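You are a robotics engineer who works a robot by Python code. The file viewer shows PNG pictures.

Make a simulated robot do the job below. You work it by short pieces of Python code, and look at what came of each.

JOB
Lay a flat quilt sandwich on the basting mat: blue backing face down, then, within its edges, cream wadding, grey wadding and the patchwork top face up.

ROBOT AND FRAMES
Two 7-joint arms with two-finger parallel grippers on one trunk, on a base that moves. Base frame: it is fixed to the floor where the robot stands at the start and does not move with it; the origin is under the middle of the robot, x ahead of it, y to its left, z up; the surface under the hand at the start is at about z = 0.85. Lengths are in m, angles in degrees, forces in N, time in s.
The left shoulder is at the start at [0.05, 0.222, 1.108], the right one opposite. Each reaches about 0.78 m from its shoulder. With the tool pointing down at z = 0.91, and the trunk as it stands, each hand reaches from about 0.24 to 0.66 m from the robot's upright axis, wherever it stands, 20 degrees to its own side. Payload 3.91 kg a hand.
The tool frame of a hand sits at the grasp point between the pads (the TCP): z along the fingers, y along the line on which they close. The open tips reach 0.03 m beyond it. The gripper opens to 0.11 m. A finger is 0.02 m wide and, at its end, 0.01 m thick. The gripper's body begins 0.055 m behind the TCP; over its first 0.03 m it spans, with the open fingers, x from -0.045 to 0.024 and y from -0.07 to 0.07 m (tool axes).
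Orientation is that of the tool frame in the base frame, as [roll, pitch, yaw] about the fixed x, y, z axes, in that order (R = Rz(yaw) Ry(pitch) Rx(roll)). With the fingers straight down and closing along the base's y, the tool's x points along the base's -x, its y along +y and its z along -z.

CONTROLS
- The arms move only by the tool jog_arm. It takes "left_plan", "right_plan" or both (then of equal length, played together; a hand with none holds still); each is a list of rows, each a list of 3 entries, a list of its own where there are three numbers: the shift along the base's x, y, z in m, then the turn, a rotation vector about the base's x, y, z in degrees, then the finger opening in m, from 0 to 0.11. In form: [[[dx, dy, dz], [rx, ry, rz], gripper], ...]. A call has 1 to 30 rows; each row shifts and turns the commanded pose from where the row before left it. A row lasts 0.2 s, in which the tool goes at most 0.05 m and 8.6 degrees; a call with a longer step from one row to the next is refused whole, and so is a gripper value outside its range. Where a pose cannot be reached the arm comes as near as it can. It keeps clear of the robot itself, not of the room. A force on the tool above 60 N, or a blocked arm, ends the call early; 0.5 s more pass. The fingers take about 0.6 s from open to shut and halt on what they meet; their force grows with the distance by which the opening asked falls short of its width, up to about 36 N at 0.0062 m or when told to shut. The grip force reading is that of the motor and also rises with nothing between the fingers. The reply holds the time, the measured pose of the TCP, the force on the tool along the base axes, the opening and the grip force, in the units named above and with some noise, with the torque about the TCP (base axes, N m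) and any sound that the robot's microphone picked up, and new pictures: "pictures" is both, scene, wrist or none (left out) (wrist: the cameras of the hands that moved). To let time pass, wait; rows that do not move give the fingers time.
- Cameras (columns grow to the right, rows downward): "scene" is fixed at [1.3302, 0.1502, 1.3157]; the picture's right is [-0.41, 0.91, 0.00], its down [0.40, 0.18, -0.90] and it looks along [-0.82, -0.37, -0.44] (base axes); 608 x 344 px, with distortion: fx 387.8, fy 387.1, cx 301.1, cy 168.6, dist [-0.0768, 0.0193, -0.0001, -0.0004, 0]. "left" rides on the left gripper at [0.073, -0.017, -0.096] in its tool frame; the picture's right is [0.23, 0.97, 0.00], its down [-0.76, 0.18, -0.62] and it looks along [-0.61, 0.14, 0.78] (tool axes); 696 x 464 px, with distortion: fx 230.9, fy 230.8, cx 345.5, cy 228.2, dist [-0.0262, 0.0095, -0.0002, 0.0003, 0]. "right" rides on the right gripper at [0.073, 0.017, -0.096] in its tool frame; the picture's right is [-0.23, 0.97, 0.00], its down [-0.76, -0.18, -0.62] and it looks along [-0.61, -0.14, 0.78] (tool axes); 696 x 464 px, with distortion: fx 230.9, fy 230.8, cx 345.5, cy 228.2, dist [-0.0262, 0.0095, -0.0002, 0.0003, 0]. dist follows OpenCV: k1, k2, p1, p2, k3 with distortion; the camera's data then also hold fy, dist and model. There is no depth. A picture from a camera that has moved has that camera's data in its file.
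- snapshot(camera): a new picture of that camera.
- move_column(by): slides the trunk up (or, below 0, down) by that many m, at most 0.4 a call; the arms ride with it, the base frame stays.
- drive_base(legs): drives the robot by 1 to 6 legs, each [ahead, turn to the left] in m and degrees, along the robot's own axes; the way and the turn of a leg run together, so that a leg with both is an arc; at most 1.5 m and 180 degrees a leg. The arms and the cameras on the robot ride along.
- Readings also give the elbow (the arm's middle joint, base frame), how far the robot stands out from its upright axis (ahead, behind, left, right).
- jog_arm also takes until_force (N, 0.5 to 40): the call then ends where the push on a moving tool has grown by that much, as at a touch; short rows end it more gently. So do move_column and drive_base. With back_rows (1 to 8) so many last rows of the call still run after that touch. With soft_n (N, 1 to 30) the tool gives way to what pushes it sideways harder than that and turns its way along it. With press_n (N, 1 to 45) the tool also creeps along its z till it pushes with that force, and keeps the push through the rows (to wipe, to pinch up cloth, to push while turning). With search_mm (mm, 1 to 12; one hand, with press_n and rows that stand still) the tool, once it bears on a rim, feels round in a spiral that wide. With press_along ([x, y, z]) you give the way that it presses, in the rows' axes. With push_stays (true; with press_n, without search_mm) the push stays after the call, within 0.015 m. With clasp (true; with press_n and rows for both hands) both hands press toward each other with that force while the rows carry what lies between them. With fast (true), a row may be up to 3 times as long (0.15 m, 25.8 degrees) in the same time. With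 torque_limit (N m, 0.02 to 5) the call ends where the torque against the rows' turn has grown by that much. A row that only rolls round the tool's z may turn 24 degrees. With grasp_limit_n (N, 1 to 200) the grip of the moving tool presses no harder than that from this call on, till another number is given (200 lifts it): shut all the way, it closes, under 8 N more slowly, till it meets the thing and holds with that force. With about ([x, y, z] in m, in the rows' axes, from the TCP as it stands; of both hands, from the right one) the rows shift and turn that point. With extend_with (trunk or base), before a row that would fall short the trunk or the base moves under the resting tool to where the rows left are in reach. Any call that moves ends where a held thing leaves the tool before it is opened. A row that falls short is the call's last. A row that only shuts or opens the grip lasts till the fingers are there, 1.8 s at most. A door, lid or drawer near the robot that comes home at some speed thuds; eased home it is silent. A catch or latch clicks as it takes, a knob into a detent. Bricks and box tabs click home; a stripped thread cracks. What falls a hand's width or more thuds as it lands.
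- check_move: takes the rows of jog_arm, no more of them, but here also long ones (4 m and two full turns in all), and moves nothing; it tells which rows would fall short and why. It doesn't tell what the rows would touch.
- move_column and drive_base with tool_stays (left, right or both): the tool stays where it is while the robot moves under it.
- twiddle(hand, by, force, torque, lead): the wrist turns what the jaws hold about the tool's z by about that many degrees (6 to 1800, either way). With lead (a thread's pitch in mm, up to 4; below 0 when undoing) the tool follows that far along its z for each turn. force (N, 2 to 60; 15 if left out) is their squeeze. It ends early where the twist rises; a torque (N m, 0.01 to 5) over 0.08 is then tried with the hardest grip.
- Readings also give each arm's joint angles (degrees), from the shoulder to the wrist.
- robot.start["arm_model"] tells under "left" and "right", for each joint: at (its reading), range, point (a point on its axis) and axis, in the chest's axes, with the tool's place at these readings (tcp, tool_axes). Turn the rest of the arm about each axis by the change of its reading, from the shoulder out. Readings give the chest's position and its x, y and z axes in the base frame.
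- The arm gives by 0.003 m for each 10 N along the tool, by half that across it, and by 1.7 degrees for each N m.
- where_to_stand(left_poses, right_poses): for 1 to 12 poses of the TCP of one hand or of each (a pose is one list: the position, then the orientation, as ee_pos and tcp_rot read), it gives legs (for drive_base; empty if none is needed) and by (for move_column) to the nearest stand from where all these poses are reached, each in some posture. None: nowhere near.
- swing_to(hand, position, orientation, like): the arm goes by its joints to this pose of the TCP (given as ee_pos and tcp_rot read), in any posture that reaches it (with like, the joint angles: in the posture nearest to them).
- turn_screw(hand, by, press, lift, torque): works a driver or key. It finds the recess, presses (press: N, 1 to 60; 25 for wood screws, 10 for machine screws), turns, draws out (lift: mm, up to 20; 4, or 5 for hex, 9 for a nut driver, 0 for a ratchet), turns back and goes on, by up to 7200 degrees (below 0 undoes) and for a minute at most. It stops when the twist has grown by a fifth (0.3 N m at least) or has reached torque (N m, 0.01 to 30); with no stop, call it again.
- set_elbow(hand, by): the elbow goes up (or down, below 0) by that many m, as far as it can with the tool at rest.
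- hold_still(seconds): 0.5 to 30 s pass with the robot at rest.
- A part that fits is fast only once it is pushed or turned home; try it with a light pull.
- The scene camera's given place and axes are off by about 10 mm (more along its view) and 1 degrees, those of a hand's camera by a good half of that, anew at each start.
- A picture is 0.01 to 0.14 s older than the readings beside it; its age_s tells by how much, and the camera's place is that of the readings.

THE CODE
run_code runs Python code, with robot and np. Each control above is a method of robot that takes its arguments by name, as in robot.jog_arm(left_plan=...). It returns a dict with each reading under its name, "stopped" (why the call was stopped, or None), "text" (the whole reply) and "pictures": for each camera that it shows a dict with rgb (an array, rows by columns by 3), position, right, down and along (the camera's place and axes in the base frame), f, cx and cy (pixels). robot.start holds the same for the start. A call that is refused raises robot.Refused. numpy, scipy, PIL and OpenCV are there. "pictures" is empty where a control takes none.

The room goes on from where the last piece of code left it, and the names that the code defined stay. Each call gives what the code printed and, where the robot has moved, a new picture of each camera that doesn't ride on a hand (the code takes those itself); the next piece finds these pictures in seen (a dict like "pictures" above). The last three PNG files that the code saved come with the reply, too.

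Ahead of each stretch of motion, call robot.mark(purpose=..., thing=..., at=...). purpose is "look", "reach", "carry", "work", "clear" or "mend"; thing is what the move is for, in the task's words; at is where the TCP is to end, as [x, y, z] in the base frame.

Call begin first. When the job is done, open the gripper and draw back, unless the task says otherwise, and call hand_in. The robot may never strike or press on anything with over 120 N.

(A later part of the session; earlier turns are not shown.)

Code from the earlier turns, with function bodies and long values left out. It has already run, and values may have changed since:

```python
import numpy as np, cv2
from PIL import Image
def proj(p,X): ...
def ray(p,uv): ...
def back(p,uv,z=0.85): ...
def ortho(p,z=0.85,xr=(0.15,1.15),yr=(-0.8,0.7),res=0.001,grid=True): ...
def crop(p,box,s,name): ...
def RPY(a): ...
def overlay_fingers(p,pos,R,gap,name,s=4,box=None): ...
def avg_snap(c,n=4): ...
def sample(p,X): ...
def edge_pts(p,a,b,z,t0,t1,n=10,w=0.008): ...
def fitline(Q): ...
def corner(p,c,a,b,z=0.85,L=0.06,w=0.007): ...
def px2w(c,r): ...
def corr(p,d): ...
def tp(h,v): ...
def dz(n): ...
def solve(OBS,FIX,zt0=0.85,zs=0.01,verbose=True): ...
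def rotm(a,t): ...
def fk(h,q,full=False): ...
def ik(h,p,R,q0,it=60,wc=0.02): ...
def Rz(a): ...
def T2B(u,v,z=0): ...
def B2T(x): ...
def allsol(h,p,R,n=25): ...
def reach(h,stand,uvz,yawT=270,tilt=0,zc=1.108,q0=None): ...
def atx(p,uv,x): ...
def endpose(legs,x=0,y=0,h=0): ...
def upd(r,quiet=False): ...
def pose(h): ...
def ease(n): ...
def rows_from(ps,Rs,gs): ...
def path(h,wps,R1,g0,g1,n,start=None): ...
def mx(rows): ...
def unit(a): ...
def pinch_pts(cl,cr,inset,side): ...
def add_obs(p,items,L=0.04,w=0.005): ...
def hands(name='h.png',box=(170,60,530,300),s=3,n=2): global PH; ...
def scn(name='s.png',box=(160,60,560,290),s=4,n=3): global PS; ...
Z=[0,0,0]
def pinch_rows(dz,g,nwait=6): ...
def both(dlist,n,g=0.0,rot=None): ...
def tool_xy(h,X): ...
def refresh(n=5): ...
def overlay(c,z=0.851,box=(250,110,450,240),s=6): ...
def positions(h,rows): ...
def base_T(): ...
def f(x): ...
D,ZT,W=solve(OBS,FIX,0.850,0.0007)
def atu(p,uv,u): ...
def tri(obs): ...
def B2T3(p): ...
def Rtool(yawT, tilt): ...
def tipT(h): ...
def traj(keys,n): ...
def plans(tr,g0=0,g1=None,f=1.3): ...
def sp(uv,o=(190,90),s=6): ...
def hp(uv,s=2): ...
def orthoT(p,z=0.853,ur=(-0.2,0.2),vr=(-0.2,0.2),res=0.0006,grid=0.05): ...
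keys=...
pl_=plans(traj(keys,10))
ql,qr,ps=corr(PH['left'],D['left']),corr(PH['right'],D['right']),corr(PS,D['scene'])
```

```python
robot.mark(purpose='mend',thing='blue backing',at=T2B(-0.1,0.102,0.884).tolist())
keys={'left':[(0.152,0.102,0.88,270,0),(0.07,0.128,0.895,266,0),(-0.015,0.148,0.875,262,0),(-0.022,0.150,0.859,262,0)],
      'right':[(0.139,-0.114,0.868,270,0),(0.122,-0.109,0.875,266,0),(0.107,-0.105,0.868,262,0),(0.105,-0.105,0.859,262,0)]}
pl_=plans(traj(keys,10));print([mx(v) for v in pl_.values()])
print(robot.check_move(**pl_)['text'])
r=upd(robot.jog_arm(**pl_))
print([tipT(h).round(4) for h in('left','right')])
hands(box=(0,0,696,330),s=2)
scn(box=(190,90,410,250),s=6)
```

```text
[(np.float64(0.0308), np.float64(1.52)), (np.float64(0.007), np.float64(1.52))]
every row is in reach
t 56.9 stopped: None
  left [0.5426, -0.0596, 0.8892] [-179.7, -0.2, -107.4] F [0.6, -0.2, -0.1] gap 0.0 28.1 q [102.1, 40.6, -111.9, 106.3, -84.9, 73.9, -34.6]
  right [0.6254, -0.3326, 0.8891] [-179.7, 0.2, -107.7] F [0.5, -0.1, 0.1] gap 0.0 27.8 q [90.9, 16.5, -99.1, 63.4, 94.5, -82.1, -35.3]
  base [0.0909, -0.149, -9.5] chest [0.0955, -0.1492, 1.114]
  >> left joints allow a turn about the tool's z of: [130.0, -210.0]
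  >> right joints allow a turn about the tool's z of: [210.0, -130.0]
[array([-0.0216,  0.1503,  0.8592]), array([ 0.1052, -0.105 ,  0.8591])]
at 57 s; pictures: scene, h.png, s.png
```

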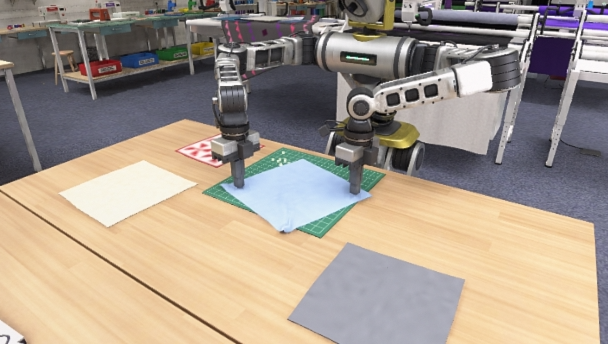

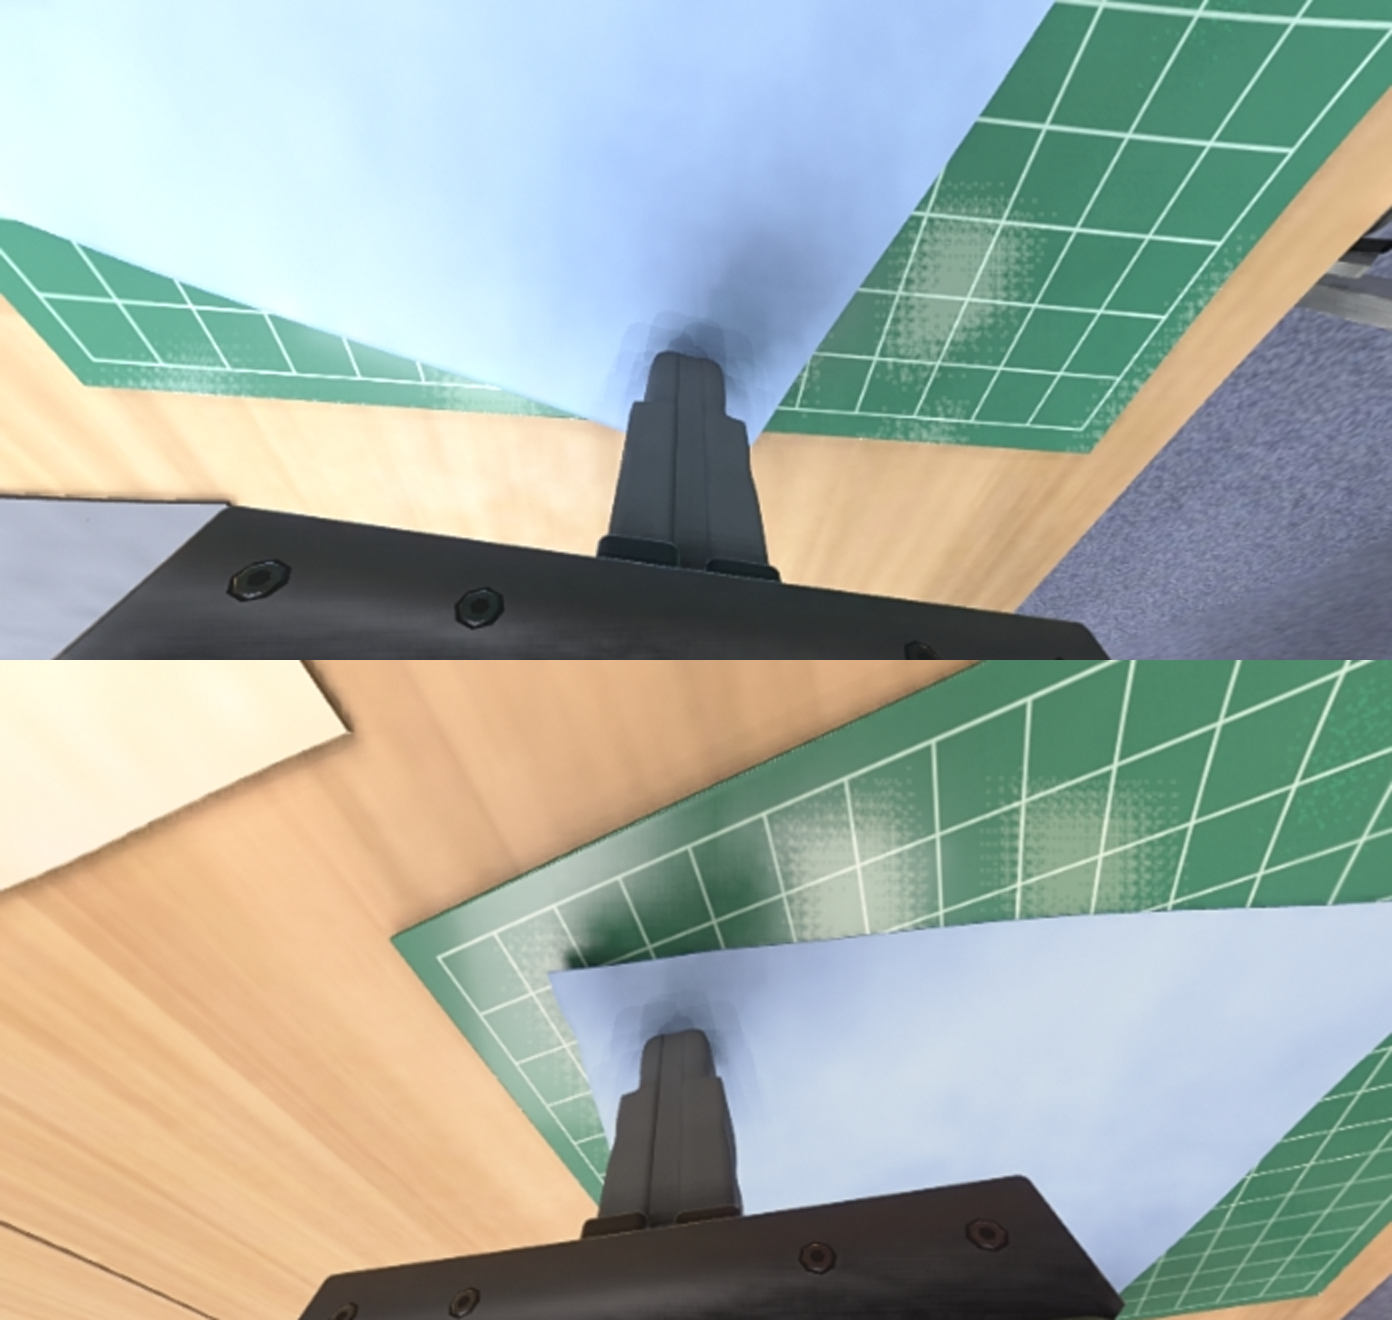

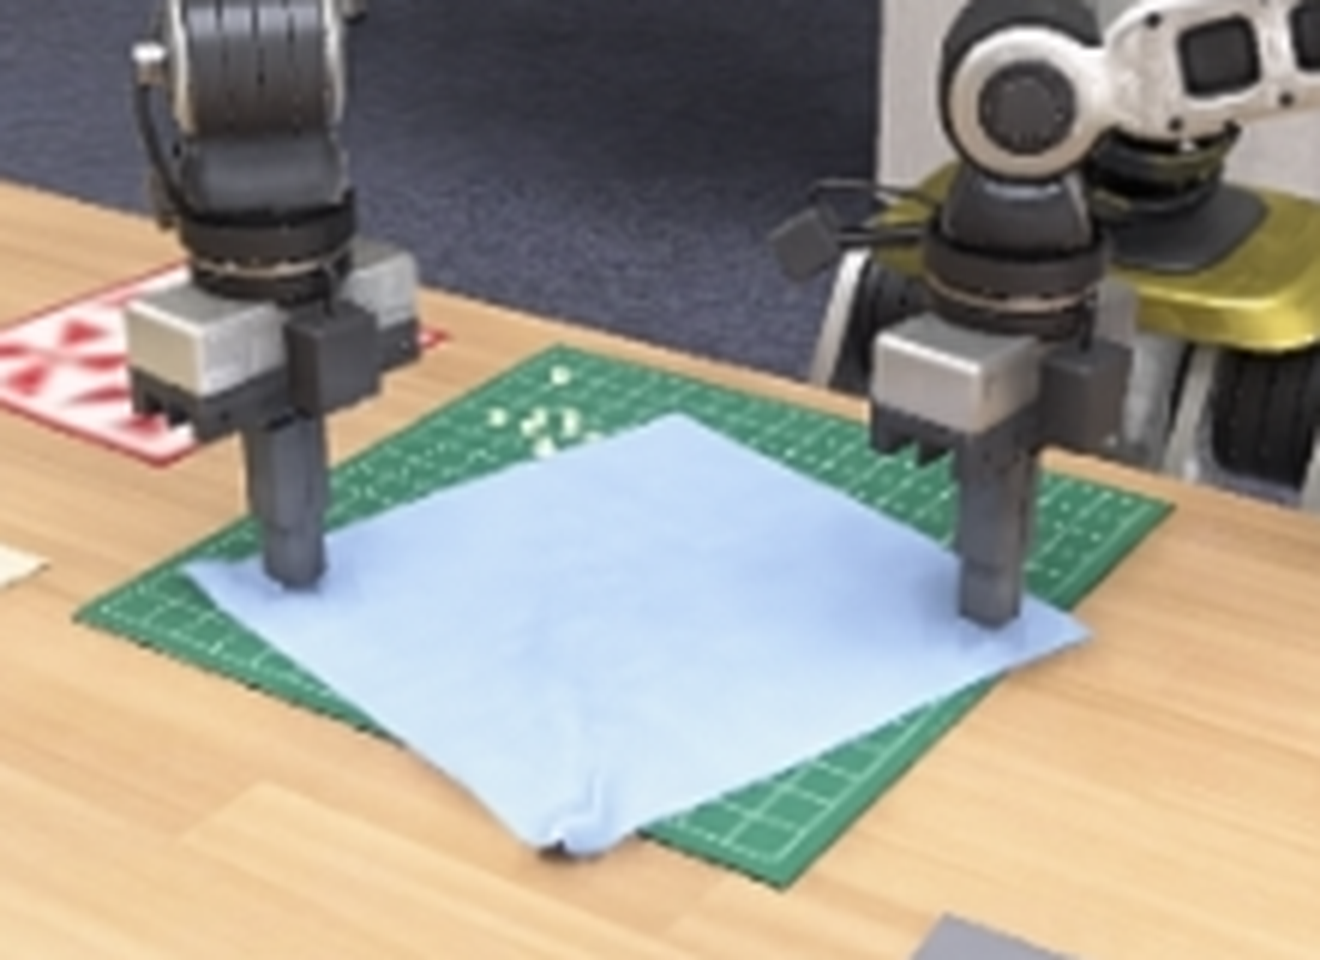

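```python
ps=corr(PS,D['scene'])
C4=np.array([B2T(back(ps,[sp(uv)],z)[0]) for uv,z in[((1093,634),0.851),((677,413),0.854),((184,568),0.859)]]);print(C4.round(4))
def rigid(A,B):
    a,b=A.mean(0),B.mean(0);H=(A-a).T@(B-b);th=np.arctan2(H[0,1]-H[1,0],H[0,0]+H[1,1]);R=Rz(np.degrees(th))[:2,:2];return np.degrees(th),R,b-R@a
hs=0.134
th,R2,t2=rigid(C4,np.array([[-hs,hs],[-hs,-hs],[hs,-hs]]));print(th,t2,(C4@R2.T+t2).round(4))
def slide_rows(th,R2,t2,n,hands_=('left','right')):
    c=np.linalg.solve(np.eye(2)-R2,t2);out={}
    for h in hands_:
        p=tipT(h)[:2];s=ease(n)
        X=np.array([T2B(*(c+Rz(th*k)[:2,:2]@(p-c))) for k in s])
        out[h+'_plan']=[[(X[i+1]-X[i]).round(5).tolist(),[0,0,float(round(th*(s[i+1]-s[i]),3))],0.0] for i in range(n)]
    return out
pl_=slide_rows(th,R2,t2,12)
pl_={k:[[[0,0,-0.003],Z,0.0]]+[[Z,Z,0.0]]*3+v for k,v in pl_.items()}
print(robot.check_move(**pl_)['text'])
robot.mark(purpose='mend',thing='blue backing',at=T2B(-0.1,0.102,0.884).tolist())
r=upd(robot.jog_arm(**pl_,press_n=2.5))
print([tipT(h).round(4) for h in('left','right')])
hands(box=(0,0,696,330),s=2)
scn(box=(190,90,410,250),s=6)
```

```text
[[-0.0428  0.1864]
 [-0.1234 -0.0649]
 [ 0.1256 -0.1466]]
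18.084233854814766 [-0.0343893  -0.03250246] [[-0.1329  0.1314]
 [-0.1316 -0.1325]
 [ 0.1305 -0.1329]]
every row is in reach
t 60.5 stopped: None
  left [0.4569, -0.0933, 0.8832] [-179.8, 0.0, -89.5] F [0.8, 0.0, 3.0] gap 0.0 28.4 q [101.9, 37.0, -111.3, 122.3, -89.6, 73.1, 3.6]
  right [0.6187, -0.3257, 0.8844] [-179.8, 0.3, -89.8] F [-0.7, -1.2, 3.6] gap 0.0 27.8 q [89.8, 16.6, -97.9, 64.9, 93.3, -82.4, -51.7]
  base [0.0909, -0.149, -9.5] chest [0.0953, -0.1491, 1.1141]
  >> left joints allow a turn about the tool's z of: [170.0, -180.0]
  >> right joints allow a turn about the tool's z of: [220.0, -120.0]
[array([-0.1006,  0.1031,  0.8532]), array([ 0.0973, -0.0992,  0.8544])]
at 61 s; pictures: scene, h.png, s.png
```

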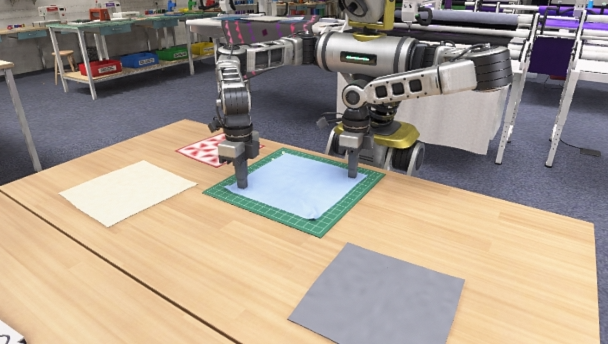

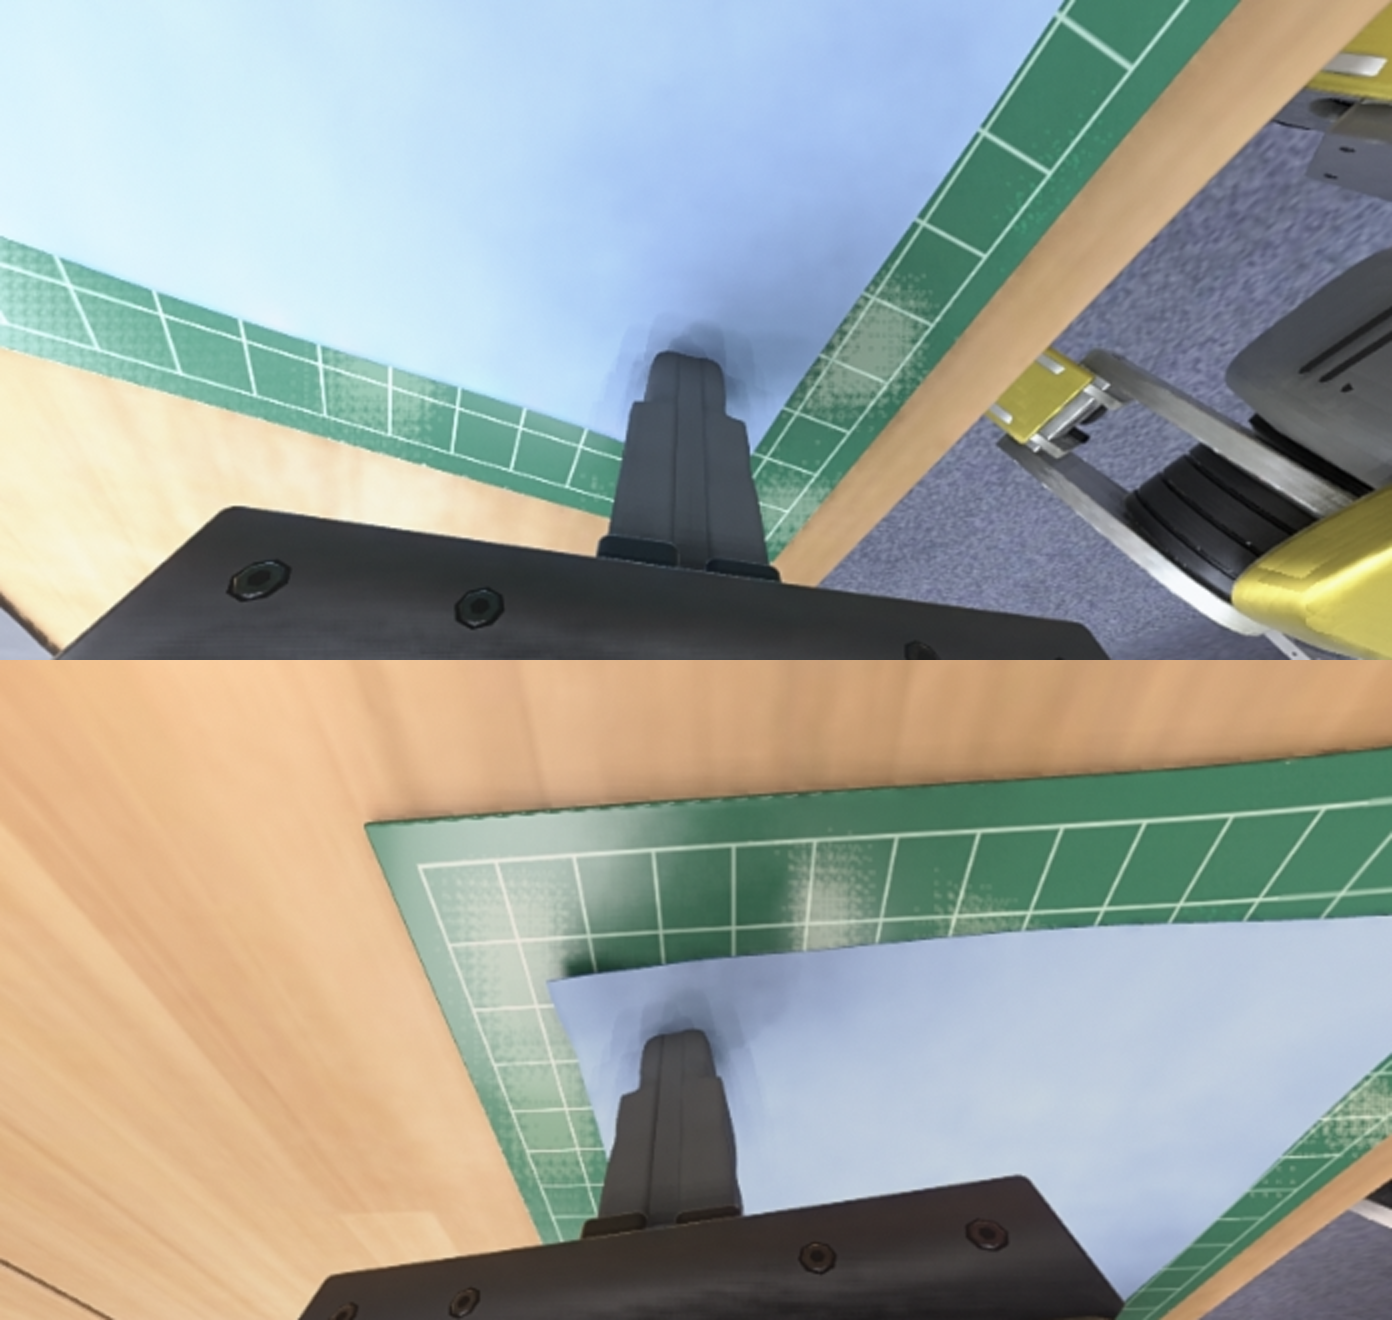

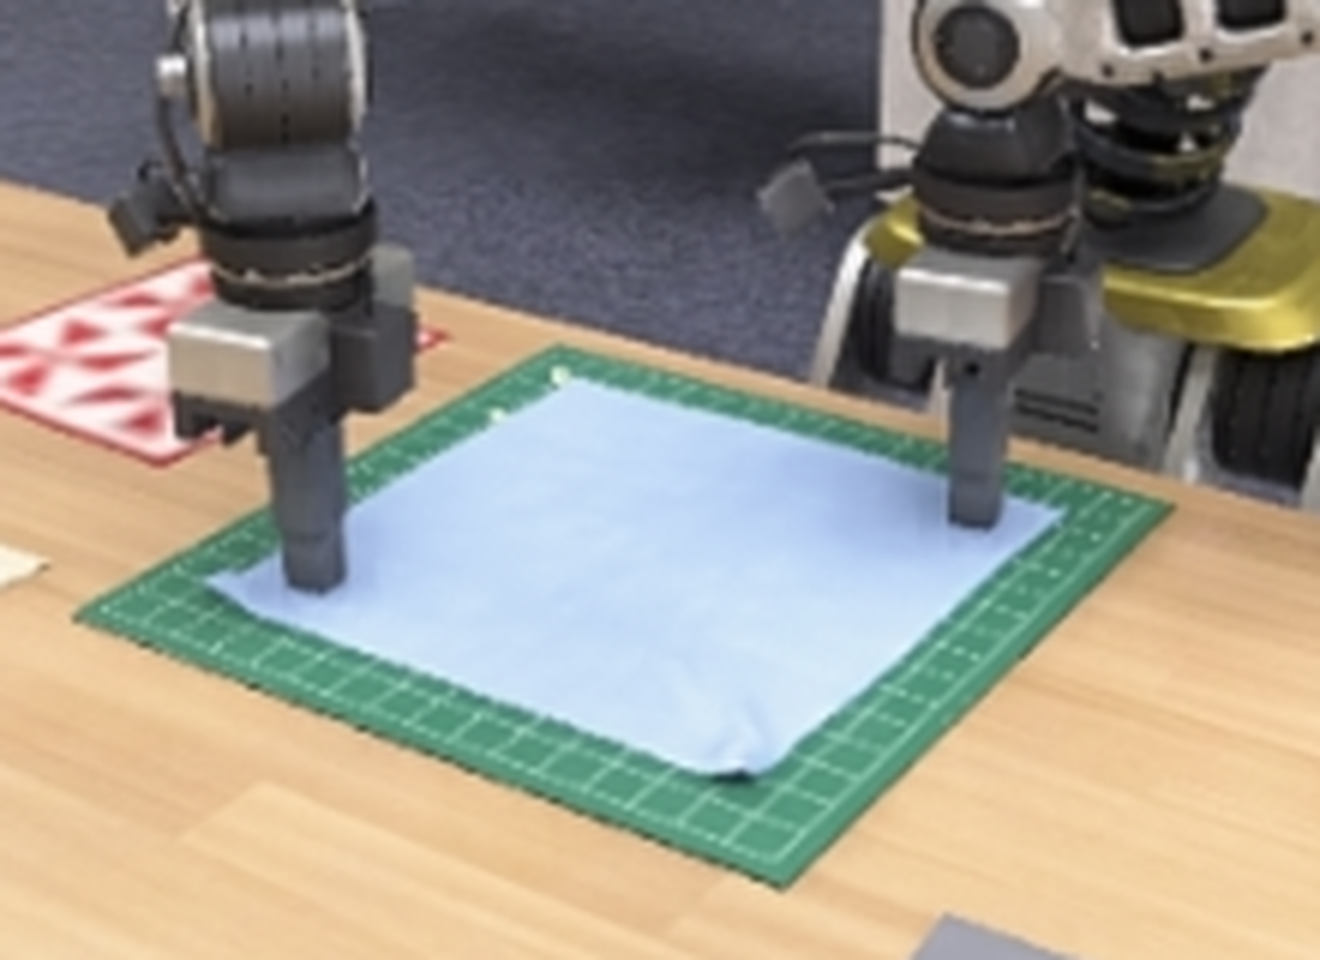

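```python
robot.mark(purpose='mend',thing='crinkled corner of the blue backing',at=T2B(0.115,0.115,0.884).tolist())
keys={'left':[(-0.098,0.103,0.875,280,0),(0.0,0.108,0.905,275,0),(0.085,0.112,0.895,270,0)]}
pl_=plans(traj(keys,9))
print(robot.check_move(**pl_)['text'])
r=upd(robot.jog_arm(**pl_))
hands(box=(0,0,696,330),s=2,n=3)
scn(box=(280,190,350,240),s=16,n=5)
ql,qr,ps=corr(PH['left'],D['left']),corr(PH['right'],D['right']),corr(PS,D['scene'])
Image.fromarray(np.hstack([orthoT(q,0.854,ur=(0.05,0.18),vr=(0.04,0.18),res=0.0002,grid=0.02) for q in(ql,ps)])).save('a.png')
```

```text
every row is in reach
t 62.7 stopped: None
  left [0.6407, -0.1155, 0.9257] [-179.9, -0.2, -99.8] F [-0.1, 0.5, -0.7] gap 0.0 28.1 q [98.7, 23.6, -104.8, 73.6, -79.0, 81.5, -42.0]
  right [0.6187, -0.3257, 0.8844] [-179.8, 0.3, -89.8] F [0.0, 0.1, 3.0] gap 0.0 27.9 q [89.5, 16.6, -98.0, 64.8, 93.2, -82.2, -51.6]
  base [0.0909, -0.149, -9.5] chest [0.0949, -0.1492, 1.1159]
  >> left joints allow a turn about the tool's z of: [130.0, -220.0]
at 63 s; pictures: scene, h.png, s.png, a.png
```

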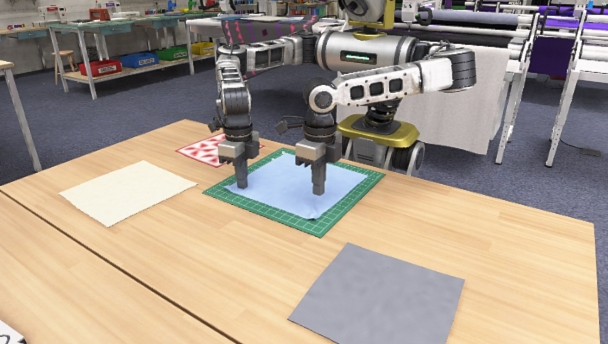

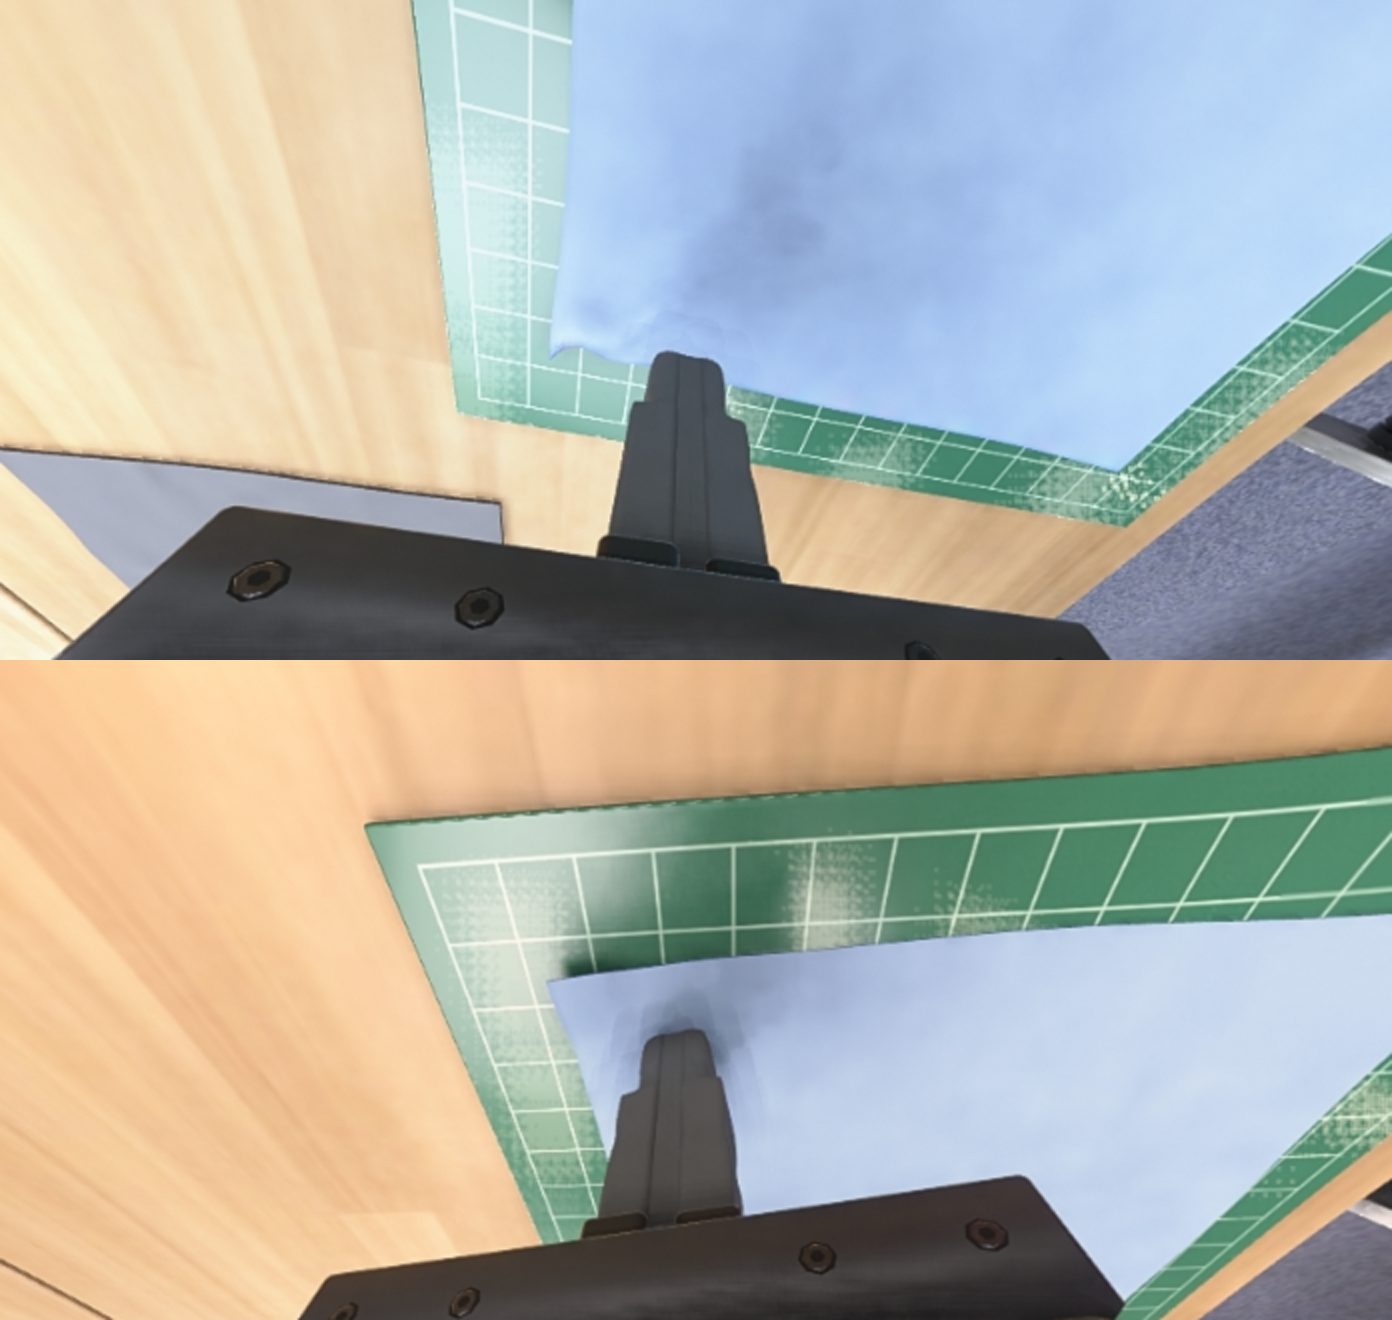

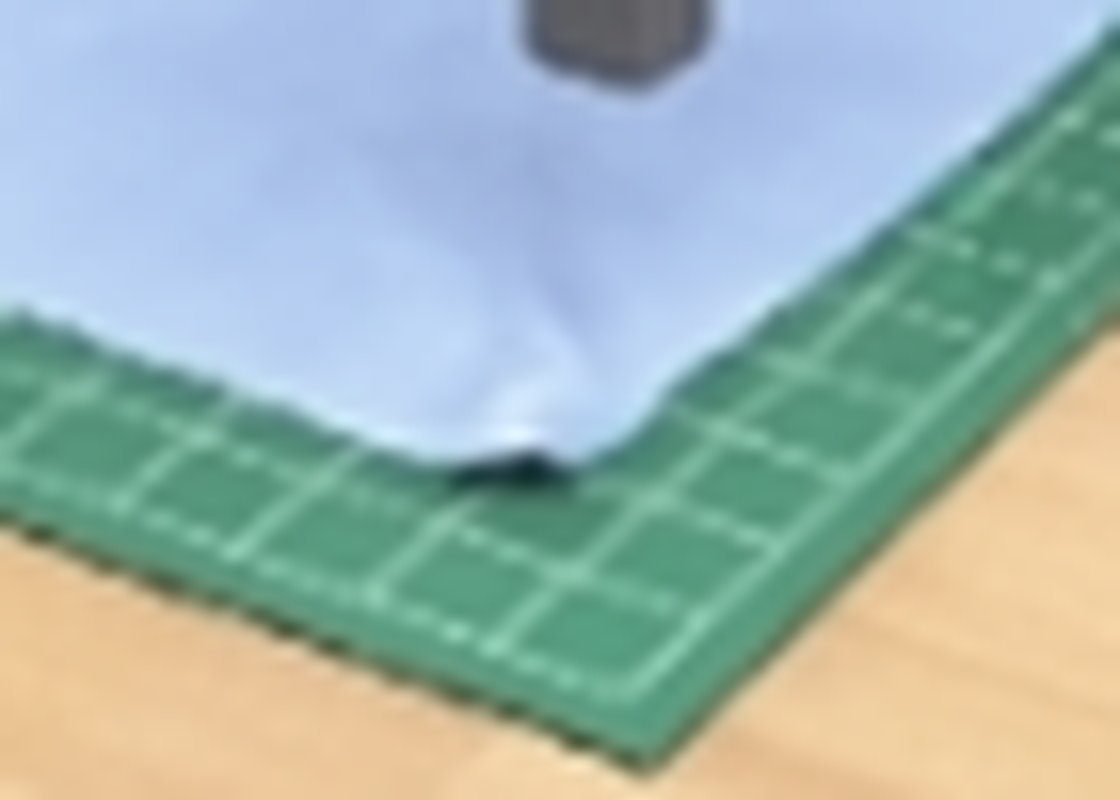

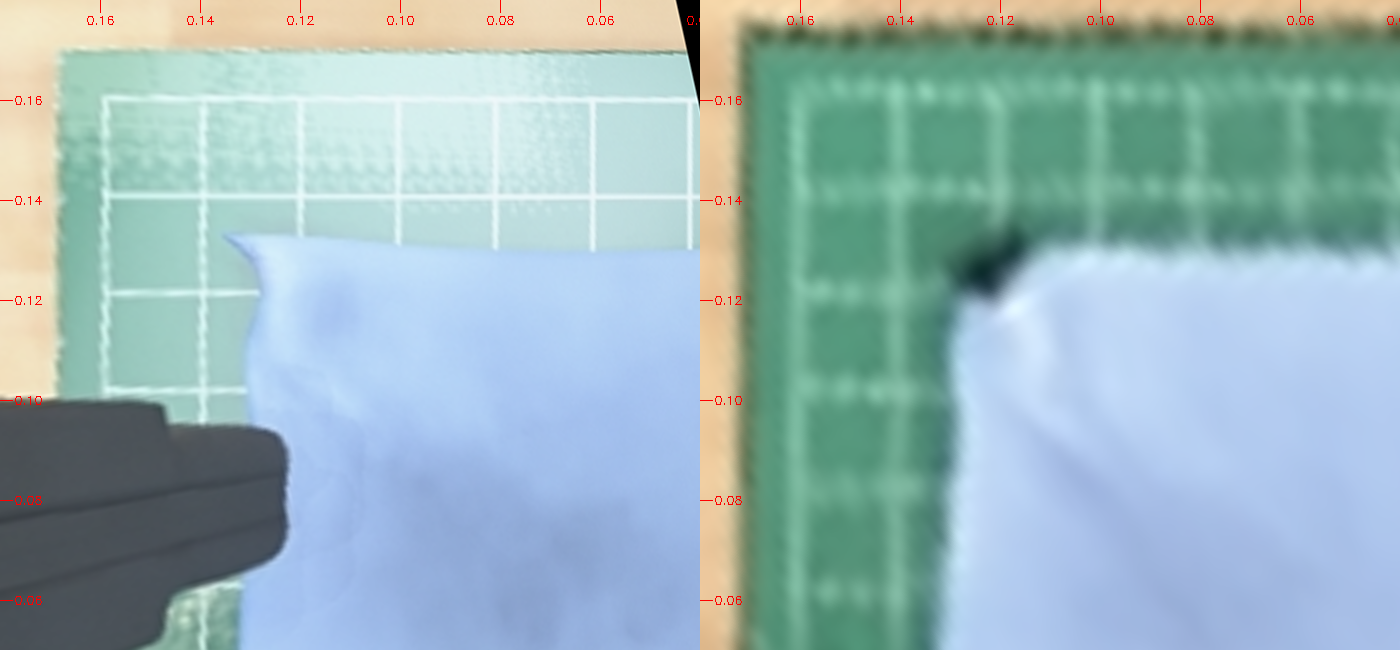

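```python
keys={'left':[(0.108,0.114,0.878,270,0),(0.119,0.119,0.866,270,0),(0.122,0.122,0.858,270,0)],
      'right':[(0.10,-0.102,0.866,277,0),(0.113,-0.115,0.868,273,0),(0.121,-0.121,0.858,270,0)]}
pl_=plans(traj(keys,6))
print(robot.check_move(**pl_)['text'])
r=upd(robot.jog_arm(**pl_),True)
rows=[[[0,0,-0.003],Z,0.0]]+[[Z,Z,0.0]]*6
r=upd(robot.jog_arm(left_plan=rows,right_plan=rows,press_n=6))
robot.mark(purpose='clear',thing='blue backing',at=T2B(0.06,0.1,0.97).tolist())
keys={h:[(tipT(h)[0],tipT(h)[1],0.885,270,0),(0.07,sg*0.108,0.955,275,0)] for h,sg in(('left',1),('right',-1))}
r=upd(robot.jog_arm(**plans(traj(keys,6),0.0,0.04)))
hands(box=(0,0,696,330),s=2,n=3)
scn(box=(190,90,410,250),s=6,n=5)
```

```text
every row is in reach
t 65.9 stopped: None
  left [0.6803, -0.1114, 0.8844] [-179.9, 0.3, -99.1] F [-0.3, 1.3, 7.1] gap 0.0 27.8 q [92.8, 18.1, -105.4, 58.4, -80.2, 79.2, -50.6]
  right [0.6395, -0.3511, 0.8851] [-179.8, -0.2, -99.3] F [1.5, -0.7, 5.3] gap 0.0 28.3 q [88.8, 15.5, -97.2, 56.9, 92.9, -83.0, -48.9]
  base [0.0909, -0.149, -9.5] chest [0.0944, -0.1475, 1.1172]
  >> left joints allow a turn about the tool's z of: [120.0, -220.0]
  >> right joints allow a turn about the tool's z of: [220.0, -120.0]
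t 67.6 stopped: None
  left [0.6263, -0.1167, 0.9816] [179.7, -0.2, -94.7] F [-0.1, -0.1, 0.1] gap 0.0403 0.1 q [103.9, 25.0, -101.5, 76.9, -76.1, 87.5, -34.8]
  right [0.5907, -0.3296, 0.9806] [179.8, -0.3, -94.7] F [-0.1, 0.5, -0.2] gap 0.0404 0.1 q [98.3, 21.9, -92.7, 75.1, 97.3, -92.6, -41.6]
  base [0.0909, -0.149, -9.5] chest [0.0949, -0.1483, 1.1165]
  >> left joints allow a turn about the tool's z of: [130.0, -220.0]
  >> right joints allow a turn about the tool's z of: [230.0, -130.0]
at 68 s; pictures: scene, h.png, s.png
```

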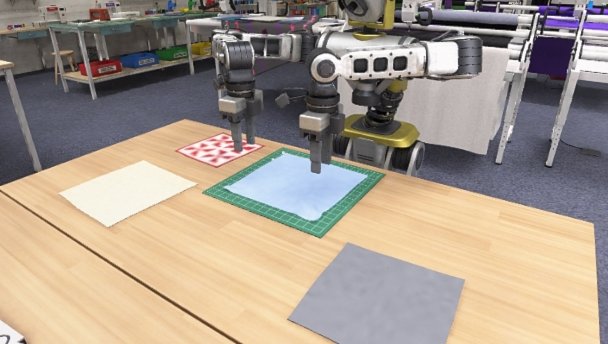

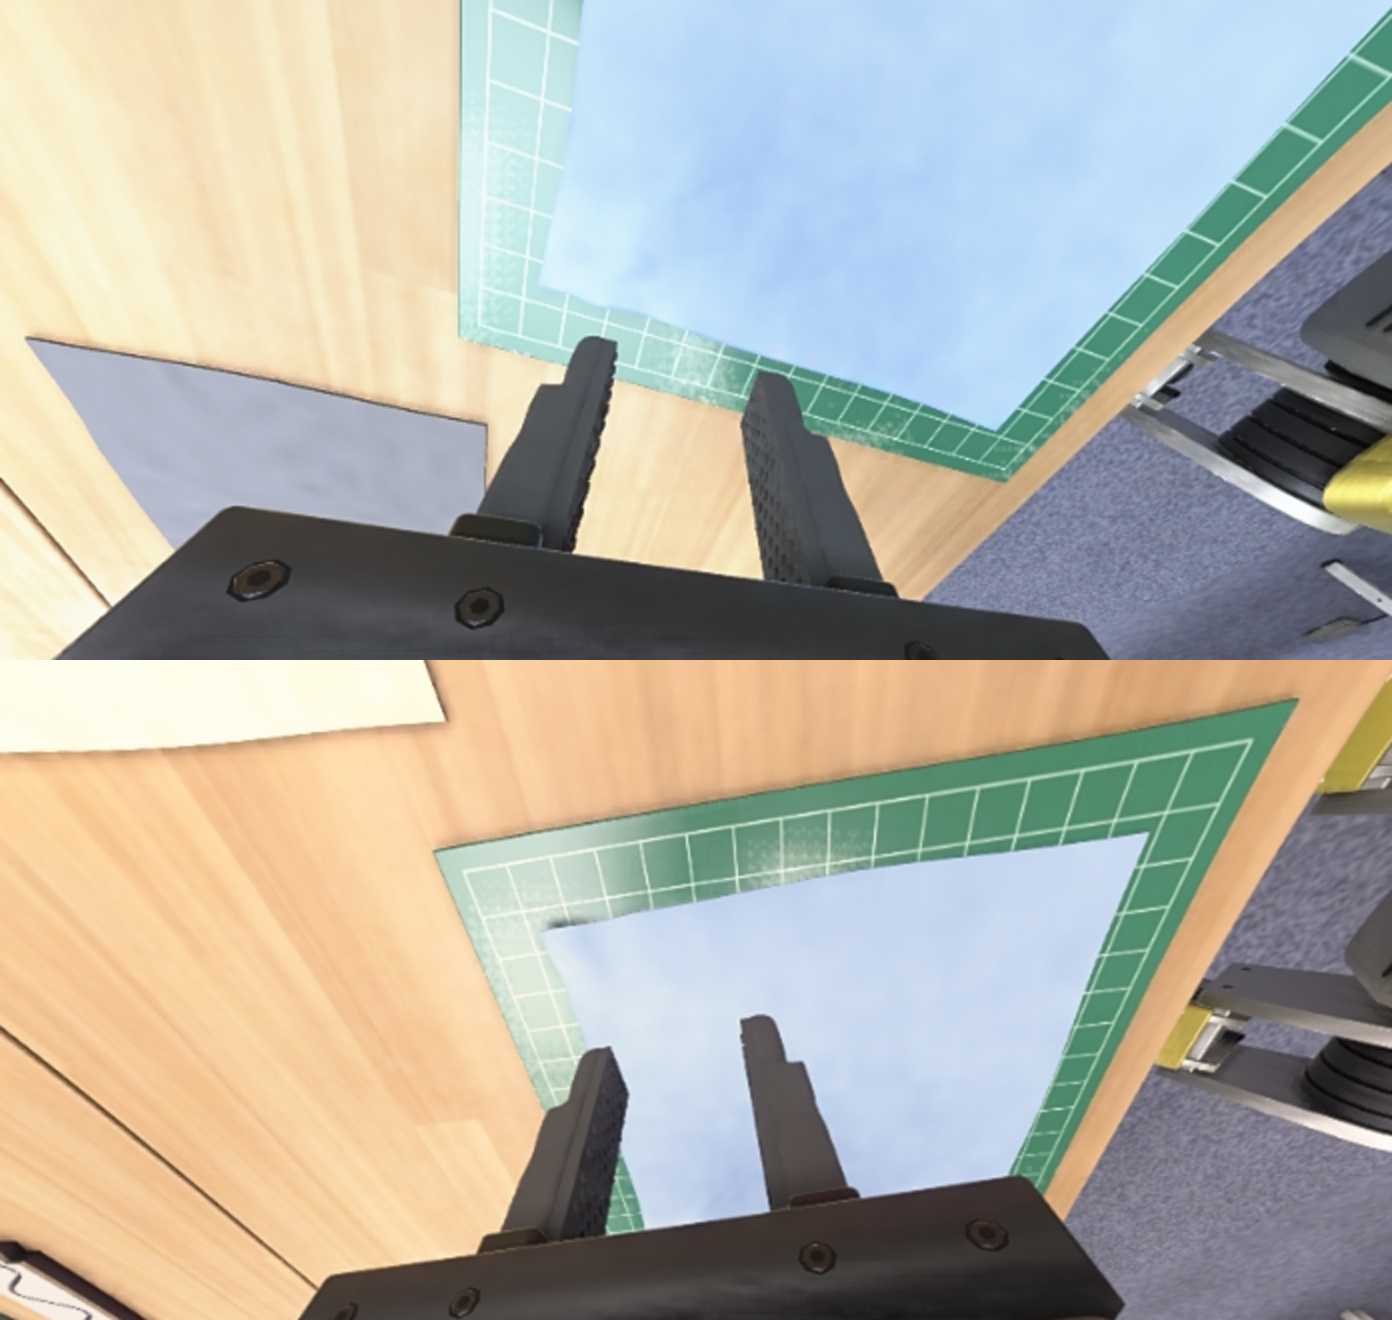

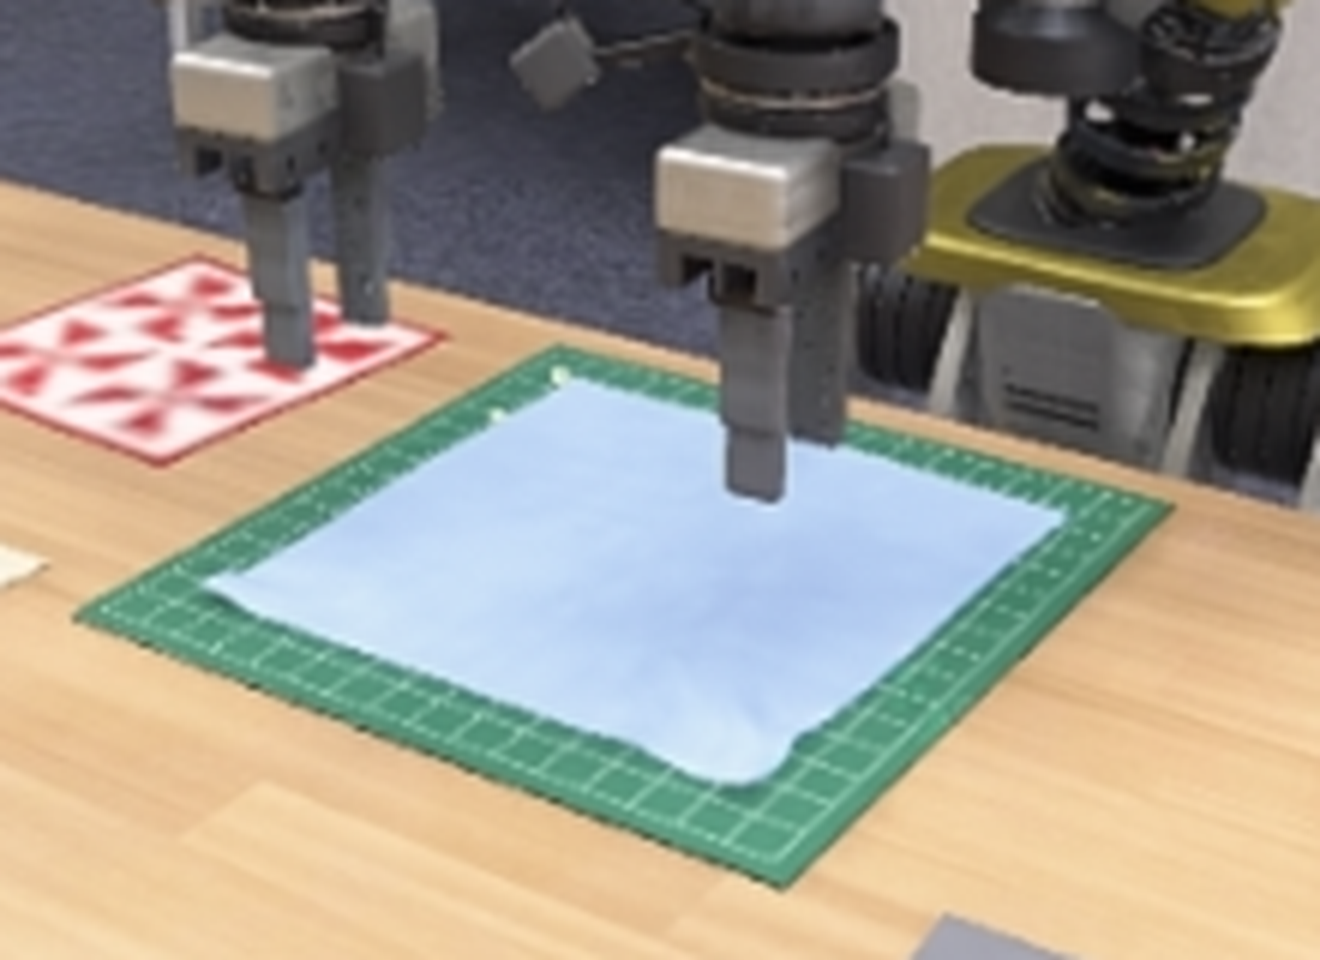

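```python
ql,qr,ps=corr(PH['left'],D['left']),corr(PH['right'],D['right']),corr(PS,D['scene'])
def T2(u,v): return T2B(u,v)[:2]
def sides(q,quad,z,w=0.008,which=(0,1,2,3),n=7,t0=0.015):
    out={}
    for i in which:
        a,b=T2(*quad[i]),T2(*quad[(i+1)%4]);L=np.linalg.norm(b-a)
        E=np.array([B2T(e) for e in edge_pts(q,a,b,z,t0,L-t0,n=n,w=w)]);out[i]=E
        print(' ',['near','right','far','left'][i],(E[:,0 if i%2==0 else 1]*1000).round(1))
    return out
sq=lambda h:[(-h,h),(-h,-h),(h,-h),(h,h)]
print('scene');sides(ps,sq(0.133),0.854)
print('scene mat');sides(ps,sq(0.17),0.853,w=0.006)
print('right');sides(qr,sq(0.133),0.854,which=(0,1,2))
print('left');sides(ql,sq(0.133),0.854,which=(0,2,3))
Image.fromarray(np.hstack([orthoT(q,0.854,res=0.0008) for q in(ql,qr,ps)])).save('a.png')
cl,cr=B2T(W['cream0']),B2T(W['cream1'])
pl,pr,ya=pinch_pts(cl,cr,0.032,0.022);print(pl,pr,ya)
for st in[(-0.345,-0.035,-20),(-0.345,-0.05,-18),(-0.35,-0.06,-17),(-0.34,-0.05,-17),(-0.34,-0.05,-20),(-0.35,-0.08,-14)]:
    o=[reach(h,st,(*p,0.882),270+ya,zc=1.11) for h,p in(('left',pl),('right',pr))]
    print(st,*[f'| e={e:.3f} m={m:.0f} {q.round().astype(int).tolist()}' for q,e,m in o])
```

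```text
scene
  near [-129.1 -132.9 -135.1 -128.5 -126.3 -131.5 -130.8]
  right [-137.  -139.8 -133.7 -133.2 -130.9 -129.6 -138.6]
  far [128.6 130.9 130.8 130.2 130.9 128.2 132.1]
  left [131.4 130.2 133.  134.  133.5 135.4 137.2]
scene mat
  near [-166.5 -166.4 -166.5 -173.6 -173.5 -166.8 -165.9]
  right [-166.2 -166.1 -166.3 -166.4 -166.4 -166.5 -167.6]
  far [174.2 174.2 174.2 174.3 174.2 173.8 173.6]
  left [171.7 171.7 172.4 172.1 172.6 172.7 173.3]
right
  near [-125.8 -132.4 -134.2 -136.7 -134.1 -132.9 -132.9]
  right [-133.8 -134.3 -135.5 -135.2 -133.8 -132.3 -130.6]
  far [137.7 138.5 130.8 126.3 140.1 129.7 126.3]
left
code5:25: RuntimeWarning: invalid value encountered in divide
  out.append(c+nn*np.sum(s[m]*g[m])/np.sum(g[m]))
  near [-129.5 -130.6 -132.5 -135.1 -132.7    nan    nan]
  far [138.  127.7 139.5 134.3 139.5 139.3 139.2]
  left [138.8 138.6 137.9 132.7 132.3 133.1 135.4]
[ 0.17585024 -0.23248882] [ 0.16399567 -0.43060688] -3.424260375382071
(-0.345, -0.035, -20) | e=0.000 m=20 [88, -3, -96, 44, -87, 84, -27] | e=0.000 m=27 [84, 17, -84, 39, 83, -88, -84]
(-0.345, -0.05, -18) | e=0.000 m=20 [88, -3, -96, 46, -87, 84, -27] | e=0.000 m=27 [85, 21, -86, 47, 85, -88, -79]
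(-0.35, -0.06, -17) | e=0.000 m=20 [88, -3, -96, 45, -87, 84, -29] | e=0.000 m=27 [85, 22, -86, 48, 85, -88, -77]
(-0.34, -0.05, -17) | e=0.000 m=19 [88, -4, -96, 46, -87, 84, -27] | e=0.000 m=27 [85, 25, -87, 52, 86, -88, -77]
(-0.34, -0.05, -20) | e=0.000 m=25 [89, 2, -97, 52, -86, 84, -23] | e=0.000 m=27 [85, 18, -86, 45, 85, -88, -80]
(-0.35, -0.08, -14) | e=0.000 m=19 [88, -4, -96, 46, -87, 84, -30] | e=0.000 m=28 [85, 27, -88, 56, 86, -87, -71]
at 68 s; pictures: a.png
```

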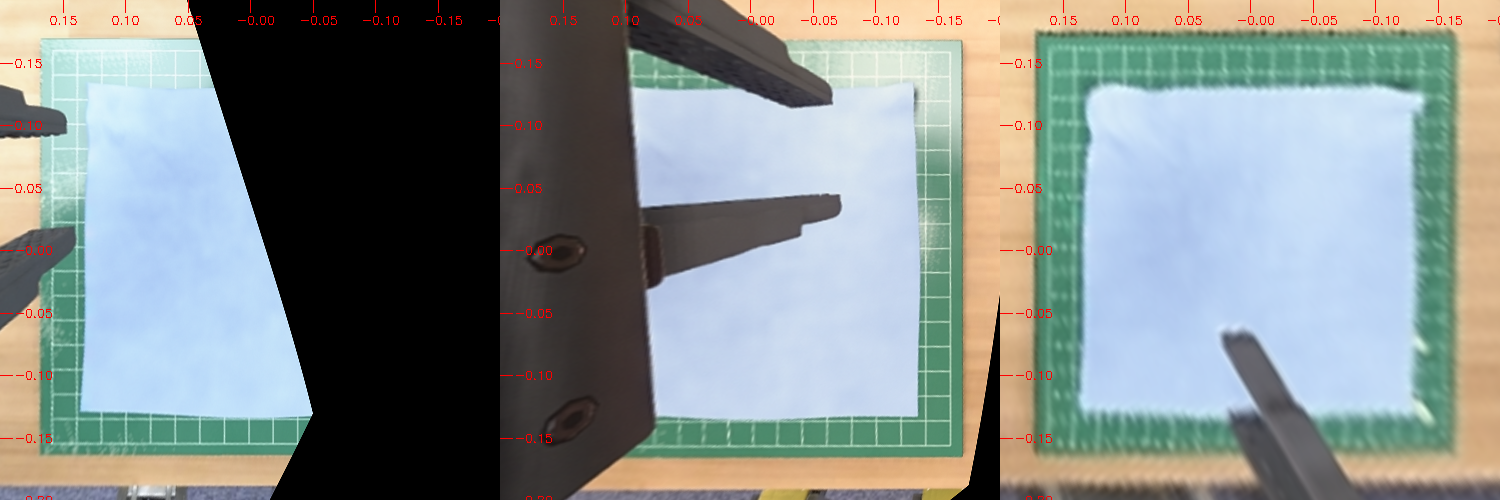

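```python
print(base_T())
robot.mark(purpose='reach',thing='cream wadding',at=T2B(*pl,0.883).tolist())
r=upd(robot.drive_base(legs=[[0.012,-20.0],[0.098,0.0]]))
print(base_T(),[tipT(h).round(3) for h in('left','right')])
hands(box=(0,0,696,330),s=2,n=3)
```

```text
(np.float64(-0.45246152115015204), np.float64(-0.012255695730577693), 0.0)
t 71.8 stopped: stopped in leg 2: the robot was blocked (trunk on something outside, left, 0.85 m up); the commanded pose is now the measured one
  left [0.6911, -0.3412, 0.9811] [179.5, -0.3, -114.3] F [-0.9, -0.5, 0.0] gap 0.0403 0.0 q [103.8, 25.0, -101.5, 76.8, -76.1, 87.6, -34.9]
  right [0.585, -0.5318, 0.9807] [179.7, 0.3, -114.3] F [0.6, 0.1, 0.3] gap 0.0404 0.1 q [98.1, 22.0, -92.4, 74.8, 97.4, -92.6, -42.0]
  base [0.1791, -0.1905, -29.3] chest [0.1793, -0.1942, 1.116]
  >> the trunk leant on something, up to 59 N
  >> stops so far: 1
  >> stopped in leg 2: the robot was blocked (trunk on something outside, left, 0.85 m up); the commanded pose is now the measured one
(np.float64(-0.35862165545135005), np.float64(-0.03862934935746103), -19.8) [array([ 0.171, -0.103,  0.951]), array([ 0.098, -0.308,  0.951])]
at 72 s; pictures: scene, h.png
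```

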